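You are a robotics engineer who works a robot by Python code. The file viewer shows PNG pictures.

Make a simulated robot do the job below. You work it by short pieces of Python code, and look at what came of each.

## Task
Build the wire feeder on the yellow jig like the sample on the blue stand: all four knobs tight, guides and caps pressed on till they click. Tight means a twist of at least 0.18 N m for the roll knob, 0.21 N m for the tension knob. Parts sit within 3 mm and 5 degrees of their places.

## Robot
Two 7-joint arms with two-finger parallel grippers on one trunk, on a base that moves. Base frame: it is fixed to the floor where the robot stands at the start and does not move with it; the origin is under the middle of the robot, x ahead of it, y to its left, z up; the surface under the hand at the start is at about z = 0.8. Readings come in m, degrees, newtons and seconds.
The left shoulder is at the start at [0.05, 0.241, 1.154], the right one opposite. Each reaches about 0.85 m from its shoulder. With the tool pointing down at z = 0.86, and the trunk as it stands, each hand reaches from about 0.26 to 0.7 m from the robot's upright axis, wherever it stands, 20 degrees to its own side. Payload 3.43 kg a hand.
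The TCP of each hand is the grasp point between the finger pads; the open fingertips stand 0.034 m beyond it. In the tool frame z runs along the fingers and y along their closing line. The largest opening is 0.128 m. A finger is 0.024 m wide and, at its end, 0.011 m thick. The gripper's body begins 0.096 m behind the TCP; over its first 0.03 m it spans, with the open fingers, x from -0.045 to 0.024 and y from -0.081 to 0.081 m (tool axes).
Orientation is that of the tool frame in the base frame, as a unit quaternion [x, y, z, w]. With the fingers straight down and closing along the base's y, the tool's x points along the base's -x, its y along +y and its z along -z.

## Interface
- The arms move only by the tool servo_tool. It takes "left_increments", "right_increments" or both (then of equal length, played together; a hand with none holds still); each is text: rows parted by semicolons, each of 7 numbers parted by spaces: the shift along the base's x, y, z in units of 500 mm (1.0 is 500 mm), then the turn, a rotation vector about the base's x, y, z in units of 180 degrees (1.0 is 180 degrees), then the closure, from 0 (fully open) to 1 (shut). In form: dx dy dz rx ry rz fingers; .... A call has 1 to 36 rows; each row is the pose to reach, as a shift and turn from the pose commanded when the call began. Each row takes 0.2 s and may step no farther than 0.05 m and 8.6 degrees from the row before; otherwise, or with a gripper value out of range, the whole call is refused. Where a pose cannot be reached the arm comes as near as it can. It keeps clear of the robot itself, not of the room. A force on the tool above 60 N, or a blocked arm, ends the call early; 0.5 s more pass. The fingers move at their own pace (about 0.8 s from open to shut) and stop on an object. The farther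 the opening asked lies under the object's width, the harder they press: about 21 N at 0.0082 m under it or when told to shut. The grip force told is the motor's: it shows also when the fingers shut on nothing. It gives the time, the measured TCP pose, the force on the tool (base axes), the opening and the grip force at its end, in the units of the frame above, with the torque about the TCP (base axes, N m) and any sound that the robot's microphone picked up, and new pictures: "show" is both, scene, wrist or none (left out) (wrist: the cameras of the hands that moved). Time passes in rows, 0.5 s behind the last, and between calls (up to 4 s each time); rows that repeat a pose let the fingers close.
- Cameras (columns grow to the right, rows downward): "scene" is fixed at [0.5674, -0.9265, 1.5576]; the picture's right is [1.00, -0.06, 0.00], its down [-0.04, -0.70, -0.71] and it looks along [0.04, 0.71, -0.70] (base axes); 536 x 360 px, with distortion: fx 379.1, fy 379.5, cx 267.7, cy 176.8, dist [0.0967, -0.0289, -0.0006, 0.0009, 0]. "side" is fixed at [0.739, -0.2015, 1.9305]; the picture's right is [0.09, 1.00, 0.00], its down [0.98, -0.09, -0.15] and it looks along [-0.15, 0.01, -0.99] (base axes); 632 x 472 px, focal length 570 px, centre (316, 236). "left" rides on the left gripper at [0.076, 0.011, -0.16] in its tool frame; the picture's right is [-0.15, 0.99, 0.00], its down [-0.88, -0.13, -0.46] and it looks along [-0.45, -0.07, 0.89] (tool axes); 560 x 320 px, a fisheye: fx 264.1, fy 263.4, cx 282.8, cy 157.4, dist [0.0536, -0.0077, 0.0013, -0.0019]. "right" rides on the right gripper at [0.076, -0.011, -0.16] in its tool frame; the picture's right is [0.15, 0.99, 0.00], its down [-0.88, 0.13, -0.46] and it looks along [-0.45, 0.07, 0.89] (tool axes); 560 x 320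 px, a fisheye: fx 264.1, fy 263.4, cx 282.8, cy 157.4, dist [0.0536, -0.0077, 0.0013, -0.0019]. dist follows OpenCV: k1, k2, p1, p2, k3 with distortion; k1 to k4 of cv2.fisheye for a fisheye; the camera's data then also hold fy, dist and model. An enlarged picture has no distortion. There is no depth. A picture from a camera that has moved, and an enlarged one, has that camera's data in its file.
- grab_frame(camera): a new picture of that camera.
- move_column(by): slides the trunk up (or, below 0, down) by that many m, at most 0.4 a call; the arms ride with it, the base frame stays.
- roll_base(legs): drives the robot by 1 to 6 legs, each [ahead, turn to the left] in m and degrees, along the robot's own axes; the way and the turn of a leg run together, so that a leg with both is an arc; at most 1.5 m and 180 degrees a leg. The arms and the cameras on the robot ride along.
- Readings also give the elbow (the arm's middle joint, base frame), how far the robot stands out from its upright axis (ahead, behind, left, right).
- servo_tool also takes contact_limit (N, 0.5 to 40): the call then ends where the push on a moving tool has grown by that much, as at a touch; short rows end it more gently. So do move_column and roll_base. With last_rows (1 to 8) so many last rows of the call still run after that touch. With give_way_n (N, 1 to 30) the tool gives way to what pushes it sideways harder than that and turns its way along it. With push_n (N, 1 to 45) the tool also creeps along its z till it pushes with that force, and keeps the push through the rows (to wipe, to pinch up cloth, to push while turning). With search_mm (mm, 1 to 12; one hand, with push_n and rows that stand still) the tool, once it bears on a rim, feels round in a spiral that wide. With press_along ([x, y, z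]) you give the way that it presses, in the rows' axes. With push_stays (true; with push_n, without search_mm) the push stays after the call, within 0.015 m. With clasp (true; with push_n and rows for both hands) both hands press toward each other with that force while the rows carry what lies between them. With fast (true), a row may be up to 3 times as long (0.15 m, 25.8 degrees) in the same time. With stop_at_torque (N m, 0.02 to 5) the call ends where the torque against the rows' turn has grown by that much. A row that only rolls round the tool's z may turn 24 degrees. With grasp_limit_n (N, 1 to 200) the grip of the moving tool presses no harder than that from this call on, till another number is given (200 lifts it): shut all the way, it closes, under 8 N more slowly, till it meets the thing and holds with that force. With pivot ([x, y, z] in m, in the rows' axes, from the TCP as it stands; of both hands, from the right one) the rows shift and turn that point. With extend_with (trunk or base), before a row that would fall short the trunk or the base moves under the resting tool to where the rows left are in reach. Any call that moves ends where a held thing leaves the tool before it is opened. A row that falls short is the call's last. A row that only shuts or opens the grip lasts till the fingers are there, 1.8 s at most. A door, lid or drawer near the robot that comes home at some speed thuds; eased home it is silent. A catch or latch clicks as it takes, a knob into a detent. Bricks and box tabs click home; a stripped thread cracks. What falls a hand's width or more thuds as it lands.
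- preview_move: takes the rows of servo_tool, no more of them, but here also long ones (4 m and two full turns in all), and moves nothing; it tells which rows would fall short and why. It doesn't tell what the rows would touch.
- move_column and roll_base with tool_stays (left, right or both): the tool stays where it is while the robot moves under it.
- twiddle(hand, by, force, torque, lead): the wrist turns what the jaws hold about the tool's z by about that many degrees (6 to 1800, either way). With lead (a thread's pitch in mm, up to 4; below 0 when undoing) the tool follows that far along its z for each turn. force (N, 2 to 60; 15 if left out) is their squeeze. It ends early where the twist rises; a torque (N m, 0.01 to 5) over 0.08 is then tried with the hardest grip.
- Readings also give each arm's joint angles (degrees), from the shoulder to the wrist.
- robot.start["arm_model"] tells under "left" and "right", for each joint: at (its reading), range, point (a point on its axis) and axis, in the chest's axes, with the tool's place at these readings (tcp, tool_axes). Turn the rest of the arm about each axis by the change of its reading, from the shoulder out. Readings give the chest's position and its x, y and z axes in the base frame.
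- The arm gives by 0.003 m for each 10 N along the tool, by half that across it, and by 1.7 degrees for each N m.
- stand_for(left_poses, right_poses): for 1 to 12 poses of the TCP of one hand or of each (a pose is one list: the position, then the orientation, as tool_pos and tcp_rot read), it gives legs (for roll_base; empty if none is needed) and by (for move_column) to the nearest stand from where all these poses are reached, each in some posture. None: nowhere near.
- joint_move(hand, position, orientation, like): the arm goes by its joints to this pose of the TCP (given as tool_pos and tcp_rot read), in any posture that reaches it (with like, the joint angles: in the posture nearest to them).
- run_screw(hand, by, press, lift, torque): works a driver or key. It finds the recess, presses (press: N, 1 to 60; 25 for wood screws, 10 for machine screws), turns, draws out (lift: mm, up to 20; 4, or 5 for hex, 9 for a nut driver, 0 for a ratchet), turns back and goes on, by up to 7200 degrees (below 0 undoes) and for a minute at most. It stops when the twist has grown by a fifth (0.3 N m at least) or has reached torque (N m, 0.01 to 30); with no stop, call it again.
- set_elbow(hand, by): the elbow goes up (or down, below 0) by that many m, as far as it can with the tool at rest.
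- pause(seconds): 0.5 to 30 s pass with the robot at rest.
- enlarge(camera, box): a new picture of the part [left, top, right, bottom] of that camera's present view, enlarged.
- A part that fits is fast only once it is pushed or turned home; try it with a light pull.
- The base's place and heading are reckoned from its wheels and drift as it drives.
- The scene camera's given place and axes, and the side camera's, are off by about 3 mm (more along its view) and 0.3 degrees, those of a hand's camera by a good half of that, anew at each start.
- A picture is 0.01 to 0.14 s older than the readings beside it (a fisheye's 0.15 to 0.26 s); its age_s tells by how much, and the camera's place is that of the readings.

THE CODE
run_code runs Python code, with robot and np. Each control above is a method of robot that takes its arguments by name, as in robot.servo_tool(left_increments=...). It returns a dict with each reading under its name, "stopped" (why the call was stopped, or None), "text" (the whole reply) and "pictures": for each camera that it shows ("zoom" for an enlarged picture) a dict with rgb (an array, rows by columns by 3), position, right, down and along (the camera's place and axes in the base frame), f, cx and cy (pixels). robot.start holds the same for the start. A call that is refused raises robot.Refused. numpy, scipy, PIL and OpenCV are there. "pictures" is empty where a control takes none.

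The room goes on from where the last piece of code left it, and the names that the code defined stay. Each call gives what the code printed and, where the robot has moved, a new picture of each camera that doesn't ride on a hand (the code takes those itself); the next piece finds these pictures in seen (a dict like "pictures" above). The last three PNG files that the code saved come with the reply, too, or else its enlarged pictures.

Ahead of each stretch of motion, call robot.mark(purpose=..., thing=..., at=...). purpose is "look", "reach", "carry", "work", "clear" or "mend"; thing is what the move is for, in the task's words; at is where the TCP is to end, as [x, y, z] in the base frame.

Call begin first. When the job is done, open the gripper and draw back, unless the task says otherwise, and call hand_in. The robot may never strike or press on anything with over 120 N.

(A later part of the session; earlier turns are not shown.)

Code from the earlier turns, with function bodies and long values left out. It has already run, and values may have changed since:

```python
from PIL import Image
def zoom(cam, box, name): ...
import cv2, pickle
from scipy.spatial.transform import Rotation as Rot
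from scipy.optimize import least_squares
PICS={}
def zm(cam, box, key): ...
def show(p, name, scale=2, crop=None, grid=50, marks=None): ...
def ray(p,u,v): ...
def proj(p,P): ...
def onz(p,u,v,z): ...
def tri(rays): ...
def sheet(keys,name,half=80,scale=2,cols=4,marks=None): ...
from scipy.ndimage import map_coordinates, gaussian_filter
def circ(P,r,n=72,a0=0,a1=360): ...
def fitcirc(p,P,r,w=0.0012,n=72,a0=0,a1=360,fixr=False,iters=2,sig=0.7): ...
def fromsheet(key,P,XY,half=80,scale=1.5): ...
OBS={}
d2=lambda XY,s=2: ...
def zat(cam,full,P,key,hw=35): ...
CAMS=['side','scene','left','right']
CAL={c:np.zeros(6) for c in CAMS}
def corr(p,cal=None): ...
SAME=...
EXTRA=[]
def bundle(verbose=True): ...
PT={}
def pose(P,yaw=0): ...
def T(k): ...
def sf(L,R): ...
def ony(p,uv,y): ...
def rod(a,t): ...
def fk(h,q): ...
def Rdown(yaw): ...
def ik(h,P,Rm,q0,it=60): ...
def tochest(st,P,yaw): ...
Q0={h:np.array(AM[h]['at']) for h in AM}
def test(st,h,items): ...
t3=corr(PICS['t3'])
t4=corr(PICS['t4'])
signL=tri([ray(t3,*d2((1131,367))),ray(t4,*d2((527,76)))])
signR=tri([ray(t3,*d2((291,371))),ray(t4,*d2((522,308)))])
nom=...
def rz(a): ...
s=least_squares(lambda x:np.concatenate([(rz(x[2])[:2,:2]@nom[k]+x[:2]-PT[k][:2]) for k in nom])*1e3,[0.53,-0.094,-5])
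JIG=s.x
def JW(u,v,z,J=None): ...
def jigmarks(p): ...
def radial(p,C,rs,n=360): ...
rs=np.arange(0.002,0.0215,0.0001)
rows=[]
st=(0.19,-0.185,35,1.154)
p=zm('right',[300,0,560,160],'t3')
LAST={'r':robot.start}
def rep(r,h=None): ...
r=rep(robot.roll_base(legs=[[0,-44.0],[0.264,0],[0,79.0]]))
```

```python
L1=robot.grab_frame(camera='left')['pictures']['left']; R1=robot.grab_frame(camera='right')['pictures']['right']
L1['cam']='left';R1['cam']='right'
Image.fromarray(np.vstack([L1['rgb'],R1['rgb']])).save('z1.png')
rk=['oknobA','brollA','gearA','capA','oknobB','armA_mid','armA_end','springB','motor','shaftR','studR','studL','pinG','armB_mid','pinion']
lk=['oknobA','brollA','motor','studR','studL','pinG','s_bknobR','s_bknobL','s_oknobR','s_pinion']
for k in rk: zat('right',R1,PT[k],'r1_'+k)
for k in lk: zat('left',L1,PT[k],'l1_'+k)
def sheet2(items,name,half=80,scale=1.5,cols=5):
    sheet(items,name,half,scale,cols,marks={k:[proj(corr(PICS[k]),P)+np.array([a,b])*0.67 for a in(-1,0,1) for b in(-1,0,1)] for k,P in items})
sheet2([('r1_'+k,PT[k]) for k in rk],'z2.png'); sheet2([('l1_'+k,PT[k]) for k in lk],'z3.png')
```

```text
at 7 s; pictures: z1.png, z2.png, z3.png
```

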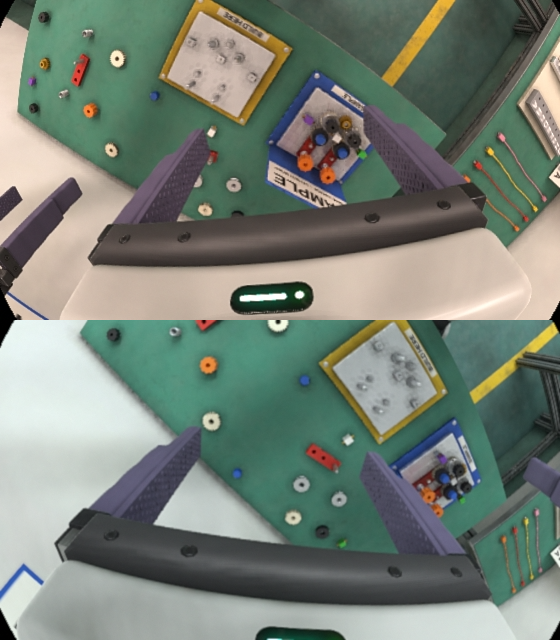

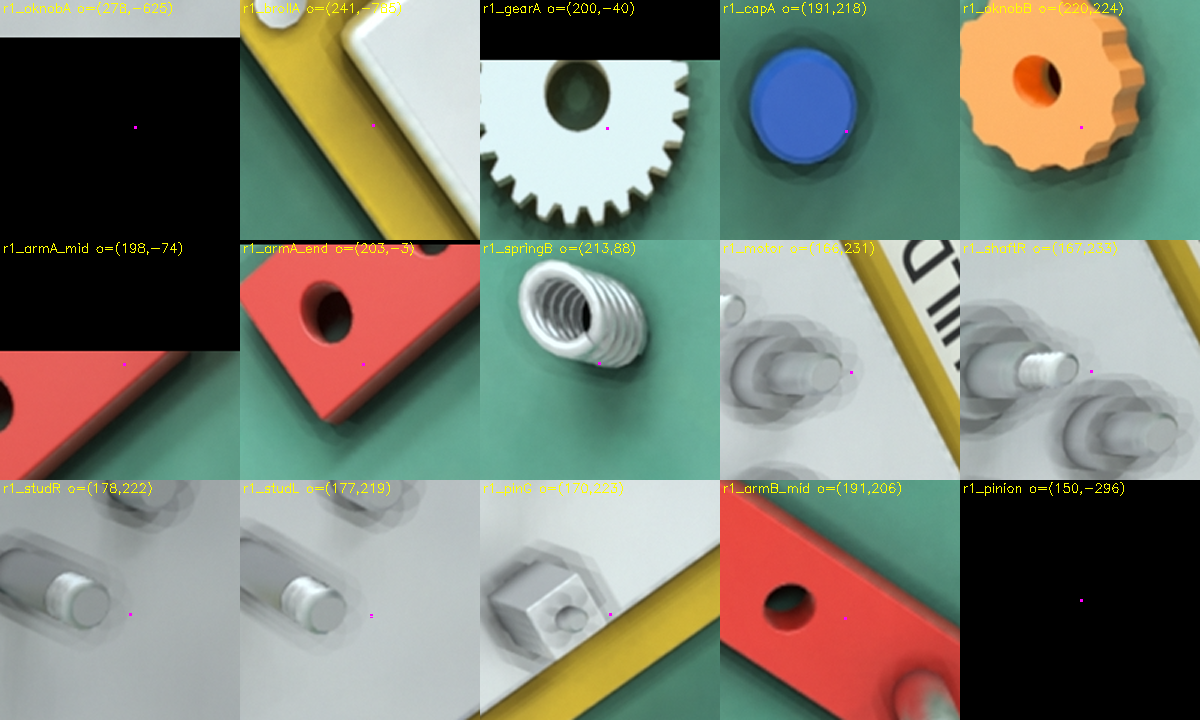

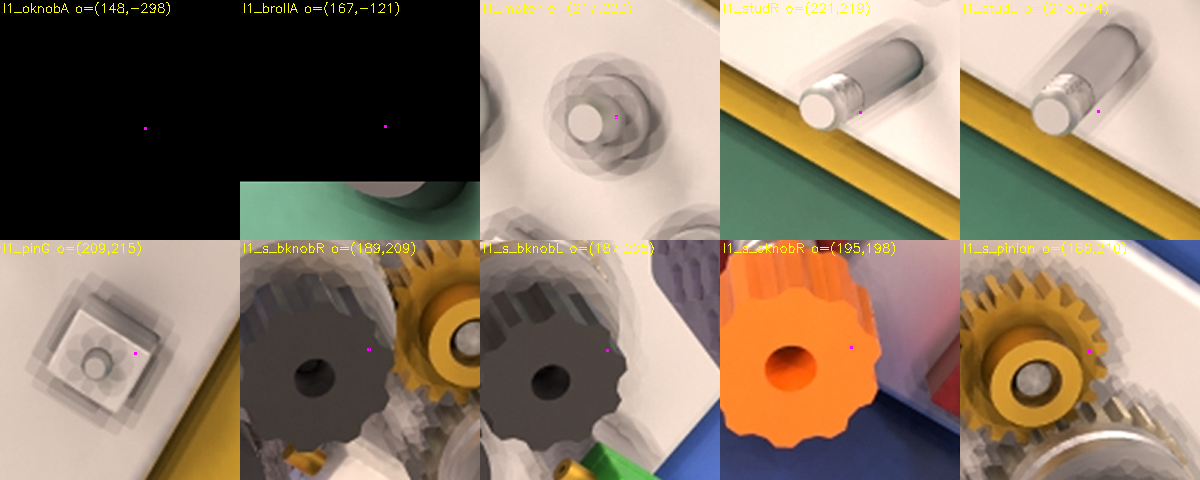

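```python
ST={0:np.zeros(3),1:np.zeros(3)}   # reckoned frame -> start frame: dx, dy, turn (rad) about (0.55,-0.1)
CUR={'st':1}; PIV=np.array([0.55,-0.1,0])
VW={}  # small per-view offsets for hand pictures
def O2W(P,s=None,S=None):
    t=(S or ST)[CUR['st'] if s is None else s]; return (np.array(P)-PIV)@rz(np.degrees(t[2])).T+PIV+[t[0],t[1],0]
def W2O(P,s=None):
    t=ST[CUR['st'] if s is None else s]; return (np.array(P)-PIV-[t[0],t[1],0])@rz(np.degrees(t[2]))+PIV
def yawO(y): return y-np.degrees(ST[CUR['st']][2])
def corr(p,cal=None,S=None,V=None):
    c=(cal or CAL)[p['cam']]
    R=np.array([p['right'],p['down'],p['along']],float).T
    U,_,Vt=np.linalg.svd(R); R=U@Vt
    pos=np.array(p['position'])+R@c[:3]; R2=R@Rot.from_rotvec(c[3:]).as_matrix()
    if p['cam'] in('left','right'):
        v=(VW if V is None else V).get(p.get('view'))
        if v is not None: pos=pos+v[:3]; R2=Rot.from_rotvec(v[3:]).as_matrix()@R2
        s=p.get('st',0); t=(S or ST)[s]
        pos=O2W(pos,s,S); R2=rz(np.degrees(t[2]))@R2
    q=dict(p); q['position']=pos; q['right'],q['down'],q['along']=R2.T
    return q
for k,p in PICS.items():
    if p['cam'] in('left','right'):
        p['view']=k[:2] if k[:3] in('l0_','r0_','l1_','r1_') else None; p['st']=1 if k[:3] in('l1_','r1_') else 0
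for p,v in((L1,'l1'),(R1,'r1')): p['st']=1;p['view']=v
from scipy.sparse import lil_matrix
def bundle(verbose=True):
    names=[k for k in OBS if OBS[k]]; keys=sorted({a for k in names for a,_ in OBS[k]})
    views=sorted({PICS[a]['view'] for a in keys if PICS[a].get('view')}); sts=[s for s in ST if s]
    X0=[PT[k] if k in PT else tri([ray(corr(PICS[a]),*b) for a,b in OBS[k]])[0] for k in names]
    x0=np.r_[np.concatenate([CAL[c] for c in CAMS]),np.ravel([ST[s] for s in sts]),np.ravel([VW.get(v,np.zeros(6)) for v in views]),np.ravel(X0)]
    n1=24+3*len(sts); n2=n1+6*len(views)
    grp={}; rows=[]
    for i,k in enumerate(names):
        for a,uv in OBS[k]:
            p=PICS[a]; g=p.get('view') or p['cam']; grp.setdefault(g,p)
            rows.append((i,g,(uv[0]-p['cx'])/p['f'],(uv[1]-p['cy'])/p['f'],k,a))
    gl=list(grp); I=np.array([r[0] for r in rows]); G=np.array([gl.index(r[1]) for r in rows]); XY=np.array([r[2:4] for r in rows])
    def un(x): return {c:x[6*i:6*i+6] for i,c in enumerate(CAMS)},{0:np.zeros(3),**{s:x[24+3*i:27+3*i] for i,s in enumerate(sts)}},{v:x[n1+6*i:n1+6*i+6] for i,v in enumerate(views)},x[n2:].reshape(-1,3)
    cache={}
    def f(x,det=False):
        cal,S,V,Xa=un(x); X=dict(zip(names,Xa)); Cs=[]
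        for g in gl:
            p=grp[g]; key=(g,cal[p['cam']].tobytes(),S[p.get('st',0)].tobytes(),V[g].tobytes() if g in V else 0)
            if key not in cache: q=corr(p,cal,S,V); cache[key]=np.array([q['position'],q['right'],q['down'],q['along']])
            Cs.append(cache[key])
        C=np.array(Cs)[G]; d=Xa[I]-C[:,0]; c=np.einsum('nij,nj->ni',C[:,1:],d)
        e=(c[:,:2]/c[:,2:]-XY)*(c[:,2]**2/np.linalg.norm(d,axis=1))[:,None]
        if det: return {(r[4],r[5]):ee*1e3 for r,ee in zip(rows,e)}
        r=list(e.ravel()/0.0002)
        for c in CAMS:
            s=np.array((0.003,0.003,0.005,0.005) if c in('side','scene') else (0.0015,0.0015,0.002,0.003))
            r+=list(cal[c][:3]/s[:3])+list(cal[c][3:]/s[3])
        for s in sts: r+=list(S[s]/[0.05,0.05,0.1])
        for v in views: r+=list(V[v][:3]/0.0004)+list(V[v][3:]/0.001)
        for g in SAME:
            g=[k for k in g if k in X]
            if g: z=np.array([X[k][2] for k in g]); r+=list((z-z.mean())/0.0002)
        for k,ax,val,sg in EXTRA: r.append((X[k]-val)@np.array(ax)/sg)
        return np.array(r)
    s=least_squares(f,x0,x_scale=1e-3,loss='soft_l1',f_scale=2,max_nfev=15)
    cal,S,V,Xa=un(s.x); CAL.update(cal); ST.update(S); VW.update(V); PT.update(dict(zip(names,Xa)))
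    D=f(s.x,True)
    global JIG
    JIG=least_squares(lambda x:np.concatenate([(rz(x[2])[:2,:2]@nom[k]+x[:2]-PT[k][:2]) for k in nom])*1e3,[0.53,-0.094,-5]).x
    if verbose:
        for c in CAMS: print(c,np.round(CAL[c][:3]*1e3,2),np.round(np.degrees(CAL[c][3:]),3))
        for t in sts: print('stand',t,np.round(ST[t][:2]*1e3,2),round(np.degrees(ST[t][2]),3))
        print('rms mm %.3f'%np.sqrt(np.mean(np.array(list(D.values()))**2)),'worst',[(k,np.round(v,2).tolist()) for k,v in sorted(D.items(),key=lambda t:-np.linalg.norm(t[1]))[:4]])
        print('jig',JIG,'gear top z %.4f'%PT['gearD'][2],'P-G %.2f'%(np.linalg.norm(PT['pinP']-PT['pinG'])*1e3),'views',{v:np.round(VW[v][:3]*1e3,1).tolist() for v in views[-4:]})
    return s
man={'r1_gearA':(577,95),'r1_capA':(803,105),'r1_oknobB':(1037,81),'r1_armA_end':(326,312),'r1_motor':(825,373),'r1_shaftR':(1066,368),'r1_studR':(90,608),'r1_studL':(327,611),'r1_pinG':(572,620),'r1_armB_mid':(789,607),
'l1_motor':(584,122),'l1_studR':(816,110),'l1_studL':(1051,116),'l1_pinG':(95,364),'l1_s_bknobR':(314,378),'l1_s_bknobL':(550,382),'l1_s_oknobR':(790,368),'l1_s_pinion':(1036,381)}
for key,XY in man.items():
    k=key[3:]; OBS[k].append((key,fromsheet(key,PT[k],XY)))
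import time; t0=time.time(); s=bundle(); print(time.time()-t0)
```

```text
side [ 0.26 -1.07  1.61] [ 0.198 -0.003  0.118]
scene [-3.7   0.81  1.53] [ 0.227 -0.013 -0.061]
left [ 0.79  1.86 -2.79] [-0.005 -0.239 -0.16 ]
right [-0.28 -1.32  4.12] [ 0.194  0.115 -0.27 ]
stand 1 [-3.22  5.11] 0.795
rms mm 0.197 worst [(('white', 'r0_white'), [-1.21, -0.43]), (('green', 'sc_green'), [-0.18, -0.95]), (('white', 'sc_white'), [0.84, -0.37]), (('s_capR', 'r0_sample'), [0.7, 0.5])]
jig [ 0.5304 -0.0941 -4.9414] gear top z 0.8106 P-G 135.56 views {'l0': [0.1, 0.0, 0.3], 'l1': [-0.0, -0.0, -0.2], 'r0': [-0.1, -0.2, 0.4], 'r1': [-0.0, 0.1, -0.7]}
1.411501169204712
at 7 s; pictures: none, as the robot has not moved
```

```python
RAD=dict(motor=0.003,studR=0.003,studL=0.003,pivotR=0.003,pivotL=0.003,shaftR=0.0023,shaftL=0.0023,pinP=0.0018,pinW=0.0018,pinG=0.0018,
 armA_mid=0.0048,armA_end=0.0048,armB_mid=0.0048,armB_end=0.0048,s_bknobR=0.0033,s_bknobL=0.0033,s_oknobR=0.0043,s_oknobL=0.0043,s_pinion=0.0044,pinion=0.0044,capA=0.0078,capB=0.0078,
 oknobA=0.0043,oknobB=0.0043,bknobA=0.0033,bknobB=0.0033,**{'gear'+c:0.0054 for c in 'ABCD'},grollA=0.0171,grollB=0.0171,brollA=0.0171,brollB=0.0171)
VN={'n':1}; FULL={}
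def look(h):
    r=robot.grab_frame(camera=h); p=dict(r['pictures'][h]); VN['n']+=1
    p['cam']=h; p['st']=CUR['st']; p['view']='v%03d%s'%(VN['n'],h[0])
    rr=r if h+'_tool_pos' in r else LAST['r']
    p['tcp']=np.array(rr[h+'_tool_pos']); p['Rt']=Rot.from_quat(rr[h+'_tcp_rot']).as_matrix(); p['open']=rr[h+'_opening']
    FULL[h]=p; return p
def zw(full,P,tag,hw=35):
    """enlarge around a world point"""
    u,v=proj(corr(full),P); H,W=full['rgb'].shape[:2]
    if not(0<u<W and 0<v<H): return None
    hh=hw if full['cam'] in('left','right') else hw*H/W
    u=np.clip(u,hw,W-hw); v=np.clip(v,hh,H-hh)
    key=(full.get('view') or full['cam'])+'_'+tag
    p=zm(full['cam'],[u-hw,v-hh,u+hw,v+hh],key); p['key']=key
    for a in('st','view','tcp','Rt','open'):
        if a in full: p[a]=full[a]
    return p
def tile(p,P,marks,label,span=0.03,size=240):
    q=corr(p); u,v=proj(q,P); half=max(int(span/2*q['f']/((P-q['position'])@q['along'])),10); u=int(round(u));v=int(round(v))
    B=1500; im=cv2.copyMakeBorder(p['rgb'],B,B,B,B,cv2.BORDER_CONSTANT)[v-half+B:v+half+B,u-half+B:u+half+B]
    if im.shape[0]!=2*half or im.shape[1]!=2*half: return np.zeros((size,size,3),np.uint8)
    im=cv2.resize(im,(size,size),interpolation=cv2.INTER_CUBIC); sc=size/(2*half)
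    for m in np.reshape(marks,(-1,2)):
        X,Y=int(round((m[0]-u+half+0.5)*sc-0.5)),int(round((m[1]-v+half+0.5)*sc-0.5))
        if 0<=X<size and 0<=Y<size: im[Y,X]=(255,0,255)
    cv2.putText(im,label,(2,12),0,0.4,(255,255,0),1); return im
def savetiles(tiles,name,cols=5):
    tiles=list(tiles); cols=min(cols,len(tiles))
    while len(tiles)%cols: tiles.append(np.zeros_like(tiles[0]))
    Image.fromarray(np.vstack([np.hstack(tiles[i:i+cols]) for i in range(0,len(tiles),cols)])).save(name)
PEND={}
def observe(full,names,name='z1.png',w=0.0012):
    tiles=[]; PEND.clear()
    for k in names:
        p=zw(full,PT[k],k,hw=45 if RAD[k]>0.01 else 35)
        if p is None: continue
        q=corr(p)
        try:
            C,r,rms,_=fitcirc(q,PT[k],RAD[k],w=w,fixr=True,iters=3); C,r,rms,_=fitcirc(q,C,RAD[k],w=0.0004,iters=1)
        except Exception as e: print(k,'no fit'); continue
        ok=rms<0.06 and abs(r-RAD[k])<0.0003
        print(k,'d',np.round((C-PT[k])[:2]*1e3,2),'r %.2f rms %.3f'%(r*1e3,rms),'ok' if ok else 'BAD')
        if ok: PEND[k]=(p['key'],proj(q,C))
        tiles.append(tile(p,C,proj(q,circ(C,r,24 if r<0.01 else 60)),k+('' if ok else ' BAD'),span=max(4*r,0.016) if r<0.01 else 0.045))
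    if tiles and name: savetiles(tiles,name)
    return tiles
def accept(skip=()):
    for k,v in PEND.items():
        if k not in skip: OBS[k].append(v)
    PEND.clear()
def T2W(full,Pt): return O2W(full['tcp']+np.array(Pt)@full['Rt'].T,full['st'])
tl=[];tf=[]
for h,nm in(('right',['gearB','capB','grollA','grollB','gearC','armB_end','pivotR','pivotL','shaftL','bknobB','s_oknobR']),('left',['gearA','gearB','oknobB','capA','pinion','bknobA','grollB','gearC','pivotR','pivotL','shaftR','shaftL','s_oknobL','armA_end'])):
    F=look(h); F['view']=h[0]+'1'
    tl+=observe(F,nm,None); accept()
    for sy in(-1,1):
        P=T2W(F,[0,sy*F['open']/2,0.034]); p=zw(F,P,'f%d'%sy,hw=40)
        m=[proj(corr(p),T2W(F,[x,sy*F['open']/2,0.034])) for x in np.linspace(-0.012,0.012,25)]+[proj(corr(p),T2W(F,[x,sy*F['open']/2,z])) for x in(-0.012,0.012) for z in np.linspace(0.014,0.034,21)]
        tf.append(tile(p,P,m,h+str(sy),span=0.05,size=520))
savetiles(tl,'z1.png',6); savetiles(tf,'z2.png',2)
```

```text
gearB d [-0.1 -0.2] r 5.36 rms 0.017 ok
capB d [ 0.17 -0.2 ] r 7.90 rms 0.047 ok
grollA d [0.25 0.03] r 17.15 rms 0.025 ok
grollB d [0.32 0.46] r 17.15 rms 0.028 ok
gearC d [ 0.16 -0.23] r 5.37 rms 0.018 ok
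armB_end d [0.03 0.02] r 4.65 rms 0.033 ok
pivotR d [-0.03  0.42] r 3.01 rms 0.031 ok
pivotL d [0.06 0.4 ] r 3.01 rms 0.030 ok
shaftL d [-0.54  0.84] r 2.25 rms 0.058 ok
bknobB d [-0.34  0.41] r 3.25 rms 0.025 ok
s_oknobR d [0.31 0.82] r 4.27 rms 0.015 ok
gearA d [-0.6  -0.57] r 5.35 rms 0.028 ok
gearB d [-0.93 -0.34] r 5.38 rms 0.017 ok
oknobB d [-0.55 -0.41] r 4.26 rms 0.024 ok
capA d [-0.22 -0.33] r 7.86 rms 0.041 ok
pinion d [-0.49 -1.44] r 4.39 rms 0.026 ok
bknobA d [-0.6  -1.42] r 3.27 rms 0.024 ok
grollB d [-0.67 -0.57] r 17.12 rms 0.014 ok
gearC d [-1.39 -0.49] r 5.38 rms 0.018 ok
pivotR d [0.03 0.05] r 2.98 rms 0.016 ok
pivotL d [0.18 0.06] r 2.99 rms 0.014 ok
shaftR d [ 0.27 -0.32] r 2.27 rms 0.058 ok
shaftL d [ 0.29 -0.19] r 2.34 rms 0.045 ok
s_oknobL d [-0.08 -0.28] r 4.27 rms 0.016 ok
armA_end d [-0.28 -0.99] r 4.70 rms 0.045 ok
at 7 s; pictures: z1.png, z2.png
```

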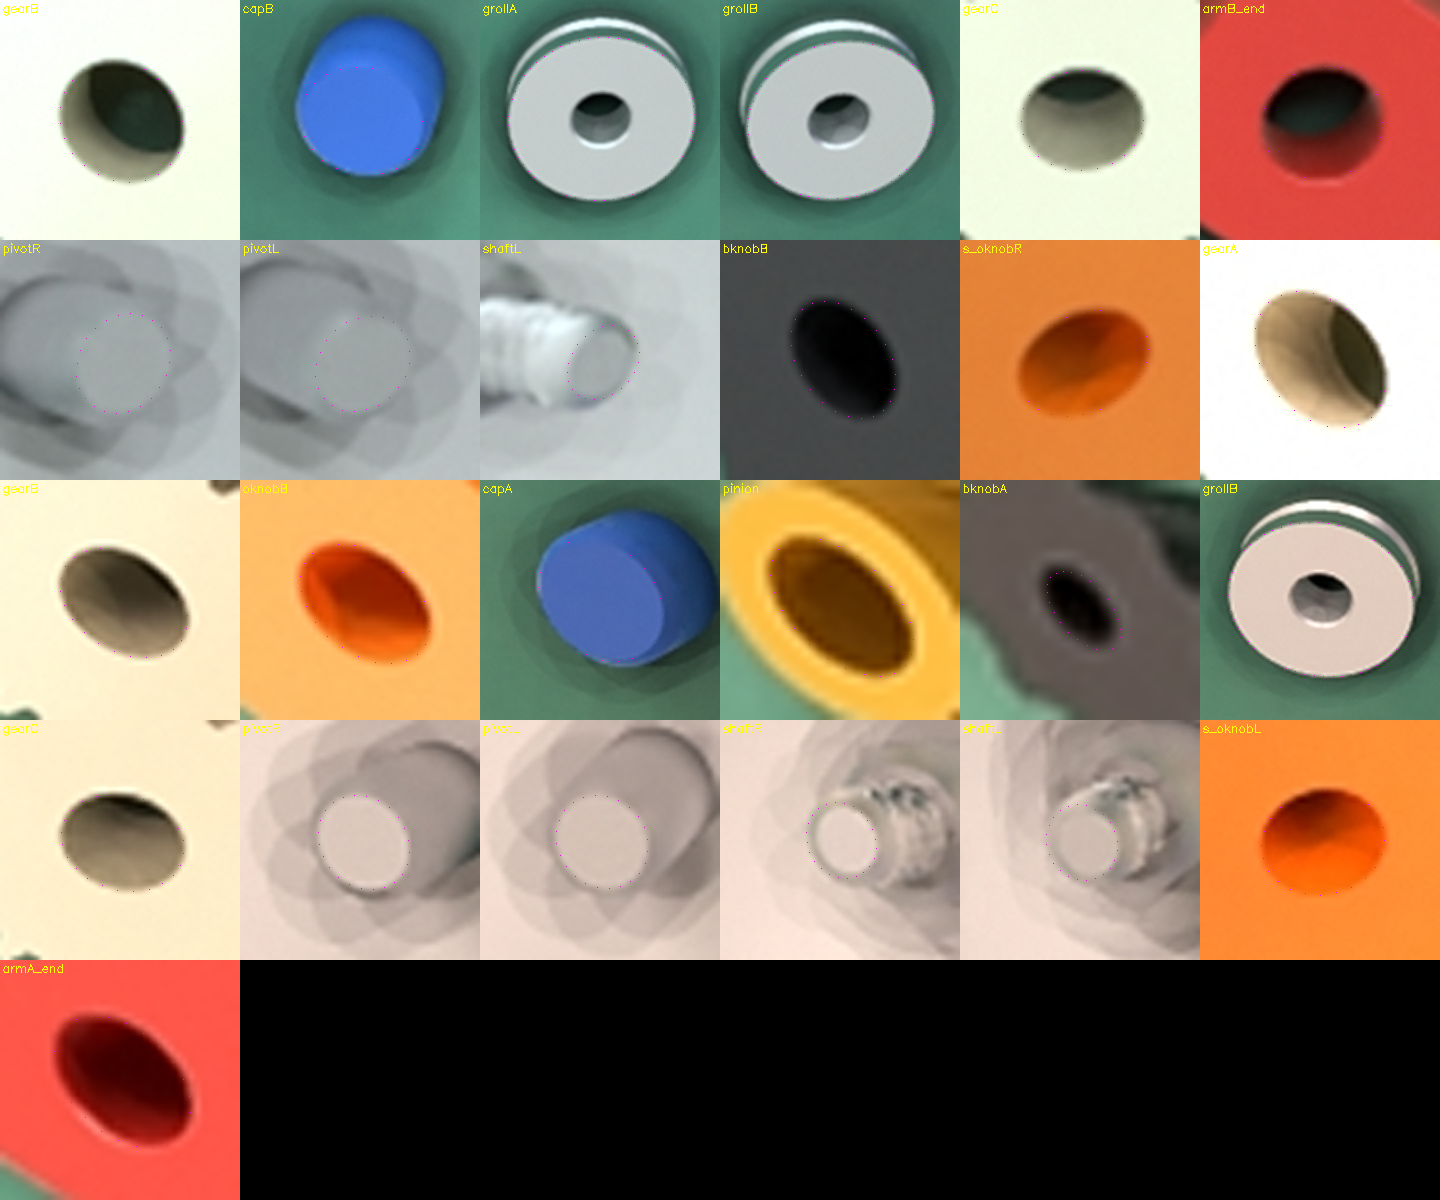

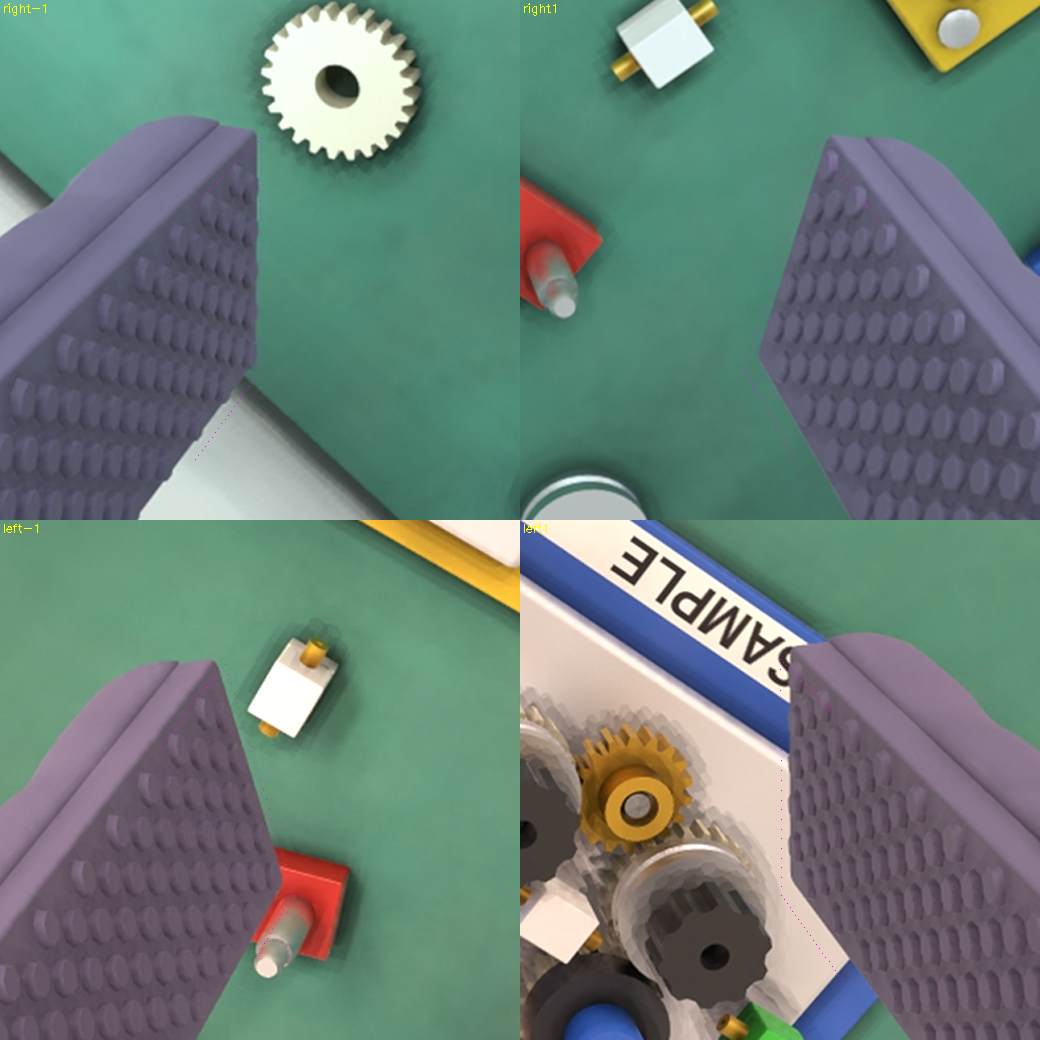

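```python
OBS['shaftL']=[o for o in OBS['shaftL'] if not o[0].startswith('r1_')]
s=bundle()
def stand():
    r=LAST['r']; c=r['chest position']; a=np.array(r['chest axes']); return (c[0],c[1],np.degrees(np.arctan2(a[0][1],a[0][0])),c[2])
st=stand(); print(st)
tgt=W2O([PT['pinion'][0],PT['pinion'][1],0.91]); YAWU=yawO(JIG[2]-90); YAWV=yawO(JIG[2]); print(tgt,YAWU)
p,R=tochest(st,tgt,YAWU); q1,e,pts=ik('right',p,R,[75,112,-93,107,-89,67,-56]); print(q1,e)
q0=np.array(LAST['r']['right_joint angles'])
for a in np.linspace(0,1,9):
    P,R,pts,_=fk('right',q0+(q1-q0)*a); w=lambda x: rz(st[2])@x+[st[0],st[1],st[3]]
    print(np.round(w(P),3),'elbow',np.round(w(pts[3]),2),'tilt',round(np.degrees(np.arccos(-R[2,2]))))
```

```text
side [-0.28 -0.88  1.45] [0.185 0.026 0.072]
scene [-2.71 -0.25  1.72] [ 0.217 -0.036 -0.101]
left [ 0.05  1.76 -2.83] [-0.199 -0.246 -0.05 ]
right [-0.1  -0.72  3.8 ] [ 0.171  0.017 -0.204]
stand 1 [-4.3   4.86] 1.192
rms mm 0.192 worst [(('white', 'r0_white'), [-1.26, -0.4]), (('green', 'sc_green'), [-0.16, -1.01]), (('white', 'sc_white'), [0.87, -0.39]), (('white', 'l0_white'), [0.01, -0.9])]
jig [ 0.531  -0.0943 -4.8852] gear top z 0.8117 P-G 135.36 views {'l0': [0.0, 0.2, 0.3], 'l1': [0.1, -0.1, -0.2], 'r0': [0.1, -0.2, 0.4], 'r1': [-0.1, 0.1, -0.6]}
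(0.1928, -0.181, np.float64(34.93757305454259), 1.1549)
[ 0.7083 -0.5393  0.91  ] -96.07678927617833
[ 64.8975 118.7195 -78.2931 109.1764 -82.1149  76.2653 -58.2473] 2.650890368430504e-16
code21:11: RuntimeWarning: invalid value encountered in arccos
  print(np.round(w(P),3),'elbow',np.round(w(pts[3]),2),'tilt',round(np.degrees(np.arccos(-R[2,2]))))
Traceback (most recent call last):
  File "code21", line 11, in <module>
    print(np.round(w(P),3),'elbow',np.round(w(pts[3]),2),'tilt',round(np.degrees(np.arccos(-R[2,2]))))
                                                                ~~~~~^^^^^^^^^^^^^^^^^^^^^^^^^^^^^^^^
ValueError: cannot convert float NaN to integer
at 7 s; pictures: none, as the robot has not moved
```

```python
for a in np.linspace(0,1,9):
    P,R,pts,_=fk('right',q0+(q1-q0)*a); w=lambda x: rz(st[2])@x+[st[0],st[1],st[3]]
    print(np.round(w(P),3),'elbow',np.round(w(pts[3]),2),'tilt',round(np.degrees(np.arccos(np.clip(-R[2,2],-1,1)))))
def rows_for(P_from,R_from,path):
    """path: list of (P,R,closure)"""
    out=[]
    for P,R,c in path:
        d=(np.array(P)-P_from)/0.5; rv=Rot.from_matrix(R@R_from.T).as_rotvec()/np.pi
        out.append(' '.join('%.6f'%x for x in np.r_[d,rv])+' %.4f'%c)
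    return '; '.join(out)
r=LAST['r']; Pc=np.array(r['right_tool_pos']); Rc=Rot.from_quat(r['right_tcp_rot']).as_matrix()
pv=robot.preview_move(right_increments=rows_for(Pc,Rc,[(tgt,Rdown(YAWU),0.7),(W2O([0.5,-0.09,0.93]),Rdown(YAWU),0.7),(W2O([0.5,-0.09,0.87]),Rdown(YAWU),0.7)]))
print(pv['text'])
```

```text
[ 0.714 -0.224  1.159] elbow [ 0.59 -0.49  1.33] tilt 0
[ 0.742 -0.276  1.151] elbow [ 0.56 -0.51  1.34] tilt 5
[ 0.761 -0.334  1.14 ] elbow [ 0.54 -0.54  1.34] tilt 8
[ 0.771 -0.393  1.122] elbow [ 0.51 -0.56  1.33] tilt 10
[ 0.77  -0.447  1.095] elbow [ 0.49 -0.59  1.32] tilt 10
[ 0.762 -0.492  1.058] elbow [ 0.47 -0.61  1.3 ] tilt 9
[ 0.748 -0.523  1.013] elbow [ 0.46 -0.63  1.27] tilt 7
[ 0.729 -0.539  0.963] elbow [ 0.44 -0.64  1.24] tilt 4
[ 0.708 -0.539  0.91 ] elbow [ 0.44 -0.65  1.21] tilt 0
every row is in reach
at 7 s; pictures: scene, side
```

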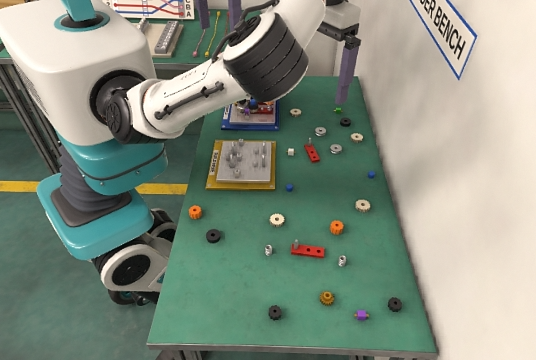

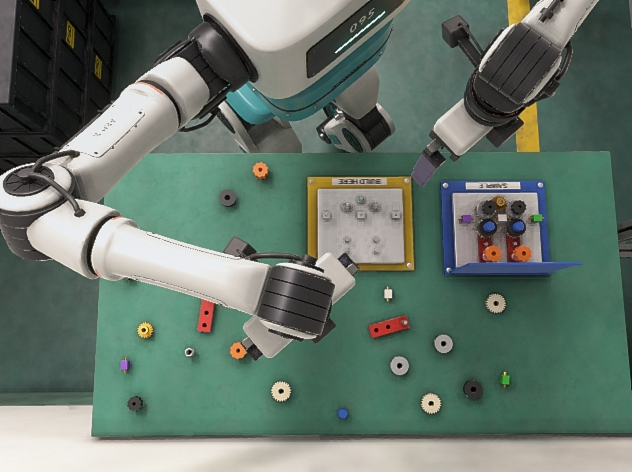

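```python
robot.mark(purpose='reach',thing='brass pinion',at=[float(tgt[0]),float(tgt[1]),0.846])
r=rep(robot.joint_move(hand='right',position=[float(x) for x in tgt],orientation=[float(x) for x in Rot.from_matrix(Rdown(YAWU)).as_quat()],like=[float(x) for x in q1]),'right')
print(r['chest position'],r['robot x, y, heading'])
F=look('right'); Image.fromarray(F['rgb']).resize((1120,640)).save('z2.png')
tl=observe(F,['pinion','bknobA','bknobB','armA_mid','armA_end'],'z1.png',w=0.002)
```

```text
r t=11.7 pos [ 0.7078 -0.5391  0.9095] yaw -95.9 tilt [-0.09 -0.08] F [1.0, 0.4, -0.5] M [0.0, -0.04, -0.04] open 0.128 grip 0.1 q [ 67 119 -79 109 -83  77 -58]
[0.1928, -0.1824, 1.1548] [0.1934, -0.1842, 34.8]
pinion d [-0.33 -0.71] r 4.43 rms 0.061 BAD
bknobA d [-0.17  1.06] r 3.35 rms 0.080 BAD
bknobB d [-0.13  0.36] r 3.33 rms 0.072 BAD
at 12 s; pictures: scene, side, z2.png, z1.png
```

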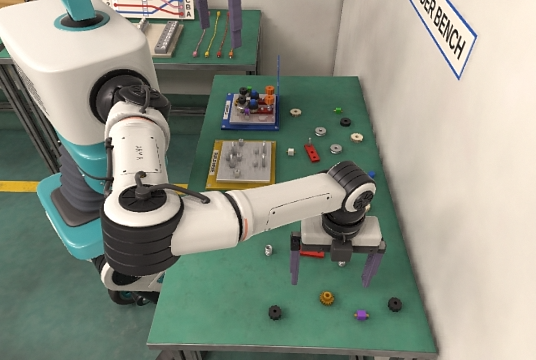

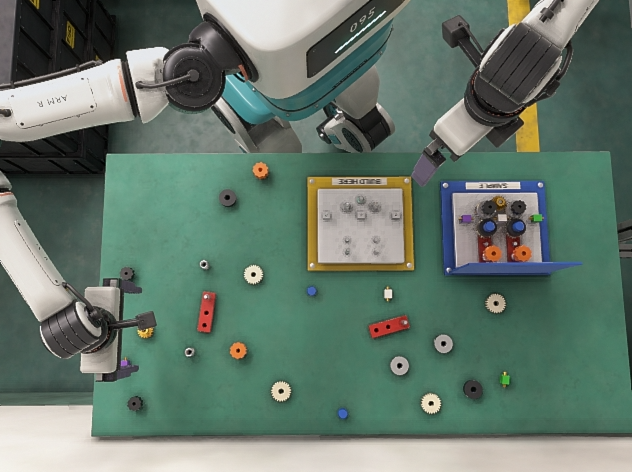

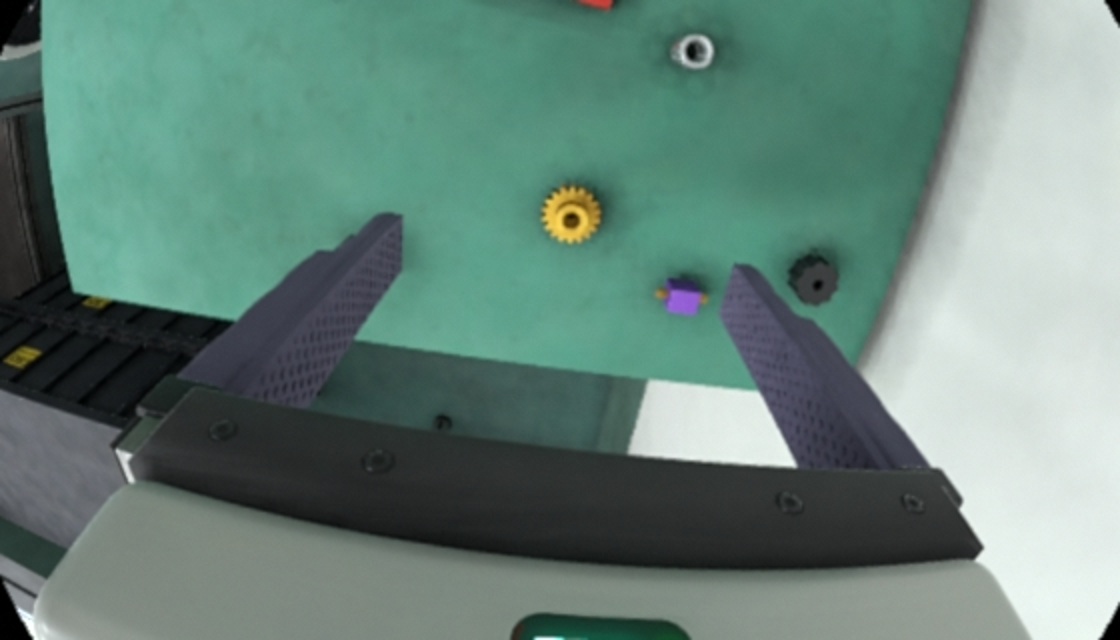

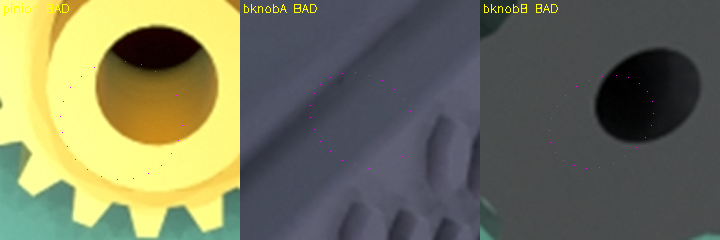

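```python
def ortho(q,C,half,res=0.0001):
    """level patch round C (world), rows: -x..+x, cols: -y..+y"""
    n=int(round(half/res)); g=np.arange(-n,n+1)*res
    X,Y=np.meshgrid(g,g,indexing='ij'); pts=np.c_[X.ravel()+C[0],Y.ravel()+C[1],np.full(X.size,C[2])]
    uv=proj(q,pts).astype(np.float32).reshape(2*n+1,2*n+1,2)
    return cv2.remap(q['rgb'],uv[...,0],uv[...,1],cv2.INTER_CUBIC,borderMode=cv2.BORDER_REPLICATE),n
def coarse(q,C,r,rng=0.006,a0=0,a1=360):
    res=0.0001; im,n=ortho(q,C,r+rng+0.001,res); im=gaussian_filter(np.sqrt(im.astype(float)+8),(2,2,0))
    gx,gy=np.gradient(im,axis=(0,1)); m=int(rng/res); sc=np.zeros((2*m+1,2*m+1))
    mag=np.sqrt((gx**2+gy**2).sum(-1)); cap=np.percentile(mag,90)
    for a in np.radians(np.linspace(a0,a1,60,endpoint=False)):
        i,j=n+int(round(r/res*np.cos(a))),n+int(round(r/res*np.sin(a)))
        sl=(slice(i-m,i+m+1),slice(j-m,j+m+1))
        rad=np.linalg.norm(gx[sl]*np.cos(a)+gy[sl]*np.sin(a),axis=-1); tan=np.linalg.norm(-gx[sl]*np.sin(a)+gy[sl]*np.cos(a),axis=-1)
        sc+=np.sqrt(np.clip(rad-tan,0,2*cap))
    i,j=np.unravel_index(np.argmax(sc),sc.shape)
    return np.array(C)+[(i-m)*res,(j-m)*res,0]
def findc(q,C,r,rng=0.004,a0=0,a1=360):
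    C=coarse(q,C,r,rng,a0,a1)
    C,_,_,_=fitcirc(q,C,r,w=0.0006,fixr=True,iters=1,a0=a0,a1=a1)
    C,r2,rms,_=fitcirc(q,C,r,w=0.0004,iters=2,a0=a0,a1=a1,fixr=(a1-a0)<300)
    return C,r2,rms
def observe(full,names,name='z1.png',rng=0.004):
    tiles=[]; PEND.clear()
    for k in names:
        p=zw(full,PT[k],k,hw=45 if RAD[k]>0.01 else 35)
        if p is None: continue
        q=corr(p)
        try: C,r,rms=findc(q,PT[k],RAD[k],rng)
        except Exception as e: print(k,'no fit',e); continue
        ok=rms<0.05 and abs(r-RAD[k])<0.00025
        print(k,'d',np.round((C-PT[k])[:2]*1e3,2),'r %.2f rms %.3f'%(r*1e3,rms),'ok' if ok else 'BAD')
        if ok: PEND[k]=(p['key'],proj(q,C))
        tiles.append(tile(p,C,proj(q,circ(C,r,24 if r<0.01 else 60)),k+('' if ok else ' BAD'),span=max(4*r,0.016) if r<0.01 else 0.045))
    if tiles and name: savetiles(tiles,name)
    return tiles
tl=observe(F,['pinion','bknobB'],None,rng=0.006); accept()
for k in('springB','purple'):
    p=zw(F,PT[k],k); tl.append(tile(p,PT[k],[proj(corr(p),PT[k])+np.array([a,b]) for a in(-1,0,1) for b in(-1,0,1)],k,span=0.035))
savetiles(tl,'z1.png')
s=bundle(); print(PT['pinion'],W2O(PT['pinion']))
```

```text
pinion d [2.04 2.05] r 4.41 rms 0.010 ok
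bknobB d [2.39 2.39] r 3.31 rms 0.007 ok
side [-0.49 -0.13  2.48] [0.174 0.021 0.047]
scene [-1.6  -0.27  2.66] [ 0.215 -0.045 -0.126]
left [-0.45  2.71 -1.89] [-0.208 -0.236 -0.082]
right [-0.59  0.18  4.75] [ 0.155  0.022 -0.226]
stand 1 [-4.75  4.02] 1.172
rms mm 0.190 worst [(('white', 'r0_white'), [-1.25, -0.4]), (('green', 'sc_green'), [-0.16, -1.0]), (('white', 'sc_white'), [0.87, -0.39]), (('s_capR', 'r0_sample'), [0.73, 0.51])]
jig [ 0.532  -0.0948 -4.86  ] gear top z 0.8121 P-G 135.19 views {'l1': [0.2, -0.1, -0.2], 'r0': [0.0, -0.1, 0.4], 'r1': [-0.1, 0.2, -0.5], 'v004r': [-0.1, -0.0, -0.0]}
[ 0.7141 -0.531   0.8212] [ 0.7099 -0.5384  0.8212]
at 12 s; pictures: z1.png
```

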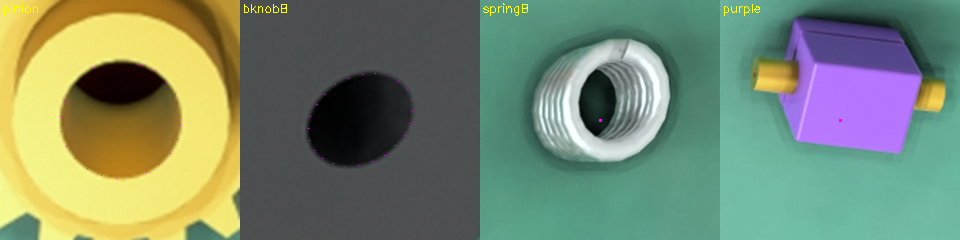

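```python
GR={'left':0.0,'right':0.0}
def cl(w): return float(np.clip(1-w/0.128,0,1))
def cur(h):
    r=LAST['r']; return np.array(r[h+'_tool_pos'],float),Rot.from_quat(r[h+'_tcp_rot']).as_matrix()
def yawof(R): return float(np.degrees(np.arctan2(-R[1,0],-R[0,0])))
def rounded(W,rad):
    W=[np.array(w,float) for w in W]; W=[W[0]]+[b for a,b in zip(W,W[1:]) if np.linalg.norm(b-a)>1e-6]
    if len(W)==1: return np.array([W[0],W[0]+1e-7])
    pts=[W[0]]
    for a,b,c in zip(W,W[1:],W[2:]):
        r1=min(rad,np.linalg.norm(a-b)*0.5); r2=min(rad,np.linalg.norm(c-b)*0.5)
        s=b+(a-b)/np.linalg.norm(a-b)*r1; e=b+(c-b)/np.linalg.norm(c-b)*r2
        for t in np.linspace(0,1,15): pts.append((1-t)**2*s+2*t*(1-t)*b+t*t*e)
    pts.append(W[-1]); return np.array(pts)
def plan(h,wps,yaw=None,grip=None,n=None,v=0.044,rad=0.05,turn=(0.0,1.0),gwin=(0.0,0.7),Rend=None,nmin=2):
    """smooth path from the present pose through wps (reckoned frame); turn/gwin: share of the way (by length) for turning / fingers"""
    P0_,R0_=cur(h); pts=rounded([P0_]+list(wps),rad); s=np.r_[0,np.cumsum(np.linalg.norm(np.diff(pts,axis=0),axis=1))]; L=s[-1]
    y0=yawof(R0_); dy=0 if yaw is None else yaw-(y0+360*round((YW.get(h,y0)-y0)/360))
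    Rt=(Rdown(y0) if Rend is None else rz(-dy)@Rend); tl=Rot.from_matrix(Rt@R0_.T).as_rotvec()
    g0=GR[h]; g1=g0 if grip is None else grip
    def make(n):
        t=np.arange(1,n+1)/n; u=t-np.sin(2*np.pi*t)/(2*np.pi)*0.75; out=[]
        for a in u:
            P=np.array([np.interp(a*L,s,pts[:,i]) for i in range(3)]); b=np.clip((a-turn[0])/(turn[1]-turn[0]),0,1)
            g=np.clip((a-gwin[0])/max(gwin[1]-gwin[0],1e-6),0,1)
            out.append((P,rz(dy*b)@Rot.from_rotvec(tl*b).as_matrix()@R0_,g0+(g1-g0)*g))
        return out
    for m in ([n] if n else range(nmin,37)):
        path=make(m); Ps=np.array([P0_]+[p[0] for p in path]); Rs=[R0_]+[p[1] for p in path]
        if np.linalg.norm(np.diff(Ps,axis=0),axis=1).max()<=v and max(np.degrees(Rot.from_matrix(b@a.T).magnitude()) for a,b in zip(Rs,Rs[1:]))<=8.4: break
    return path
YW={}
def play(paths,**kw):
    n=max(len(p) for p in paths.values()); a={}
    for h,p in paths.items():
        p=list(p)+[p[-1]]*(n-len(p)); a[h+'_increments']=rows_for(*cur(h),p)
    r=robot.servo_tool(**a,**kw)
    for h,p in paths.items(): GR[h]=p[-1][2]
    return rep(r,list(paths)[0] if len(paths)==1 else None)
def go(h,wps,yaw=None,grip=None,tail=(),kw=None,**k):
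    path=plan(h,wps,yaw,grip,**k)
    for g in tail: path.append((path[-1][0],path[-1][1],g))
    return play({h:path},**(kw or {}))
def mark(pu,th,at): robot.mark(purpose=pu,thing=th,at=[round(float(x),4) for x in at])
def fingers(F,name=None,span=0.09,size=900,extra=None):
    P=T2W(F,[0,0,0.03]); p=zw(F,P,'tips',hw=max(45,int(span*750))); q=corr(p); m=[]
    for sy in(-1,1):
        m+=[proj(q,T2W(F,[x,sy*F['open']/2,0.034])) for x in np.linspace(-0.012,0.012,25)]+[proj(q,T2W(F,[x,sy*F['open']/2,z])) for x in(-0.012,0.012) for z in np.linspace(0.014,0.034,21)]
    if extra is not None: m+=list(proj(q,extra))
    t=tile(p,P,m,F['view'],span=span,size=size)
    if name: Image.fromarray(t).save(name)
    return p
P=W2O(PT['pinion']); P[2]=0.851
r=go('right',[P],YAWU,cl(0.030),v=0.025,gwin=(0,0.3))
F=look('right'); observe(F,['pinion'],'z1.png'); p=fingers(F,'z2.png',span=0.07); print(p['f'],p['key'])
```

```text
r t=12.8 pos [ 0.7098 -0.5391  0.8504] yaw -96.3 tilt [-0.08  0.09] F [-0.4, 0.1, -0.4] M [0.02, -0.01, 0.0] open 0.0296 grip 0.1 q [ 65 115 -87 107 -86  67 -57]
  | right joints allow a turn about the tool's z of: [230.0, -110.0]
pinion d [-0.1  -1.53] r 4.45 rms 0.070 BAD
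1373.4 v005r_tips
at 13 s; pictures: scene, side, z1.png, z2.png
```

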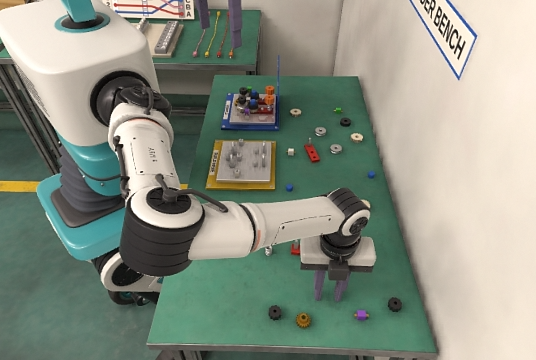

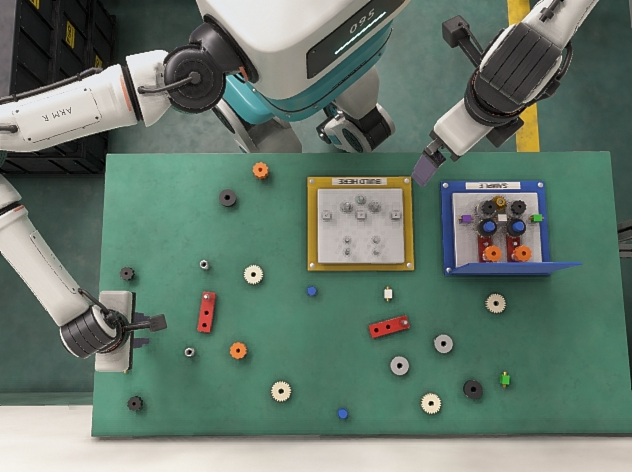

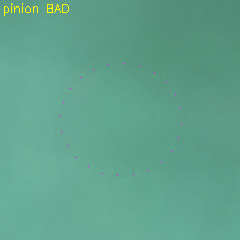

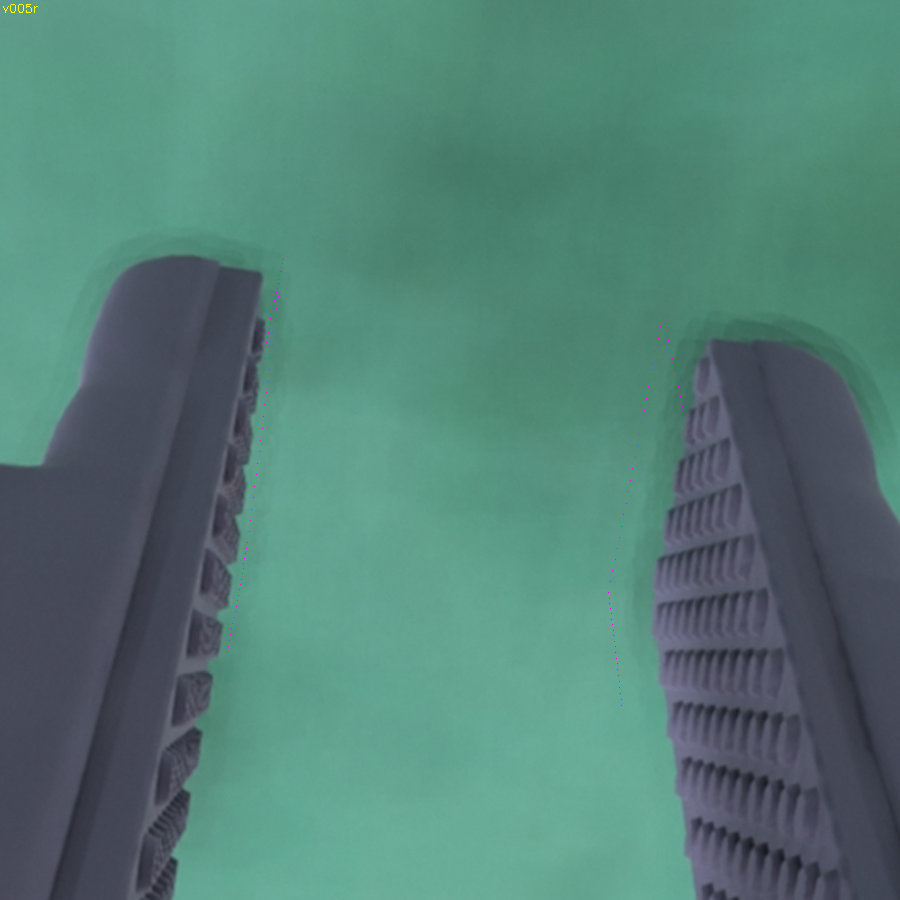

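```python
print(r['text'])
p=zm('scene',[262,270,372,340],'t1'); show(p,'z1.png',2.3)
Image.fromarray(F['rgb']).resize((1120,640)).save('z2.png')
Lf=look('left'); 
pl=zw(Lf,T2W(F,[0,0,0.03]),'t',hw=30)
q=corr(p); m=[]
for sy in(-1,1):
    for q_,mm in((q,m),):
        mm+=[proj(q_,T2W(F,[x,sy*F['open']/2,0.034])) for x in np.linspace(-0.012,0.012,25)]+[proj(q_,T2W(F,[-0.012,sy*F['open']/2,z])) for z in np.linspace(0.014,0.034,21)]
m+=list(proj(q,circ(PT['bknobA'],0.0033,20)))+[proj(q,PT['purple'])]
show(p,'z1.png',2.3,marks=m)
if pl is not None: show(pl,'z3.png',1.5)
```

```text
clock: 12.8
left_tool_pos: [0.5075, 0.0194, 1.1661]
left_tcp_rot: [-0.302, 0.953, 0.0, 0.001]
left_contact_force: [-0.4, -0.5, 0.5]
left_moment: [0.01, -0.02, -0.02]
left_opening: 0.1279
left_finger_force: 0.0
left_joint angles: [124.8, 8.5, -86.0, 83.3, 123.8, -101.9, 79.7]
left_elbow: [0.2902, 0.2143, 1.331]
right_tool_pos: [0.7098, -0.5391, 0.8504]
right_tcp_rot: [0.745, 0.667, 0.0, -0.001]
right_contact_force: [-0.4, 0.1, -0.4]
right_moment: [0.02, -0.01, 0.0]
right_opening: 0.0296
right_finger_force: 0.1
right_joint angles: [64.6, 115.1, -87.4, 107.4, -85.6, 67.4, -57.1]
right_elbow: [0.4521, -0.6448, 1.2008]
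right joints allow a turn about the tool's z of: [230.0, -110.0]
trunk travel left (down, up): [-0.325, 0.076]
robot x, y, heading: [0.1934, -0.1842, 34.8]
stands out: [0.417, 0.28, 0.324, 0.651]
chest position: [0.1941, -0.1822, 1.1521]
chest axes: [[0.8196, 0.573, -0.0001], [-0.573, 0.8196, 0.0001], [0.0001, -0.0001, 1.0]]
at 13 s; pictures: z2.png, z1.png, z3.png
```

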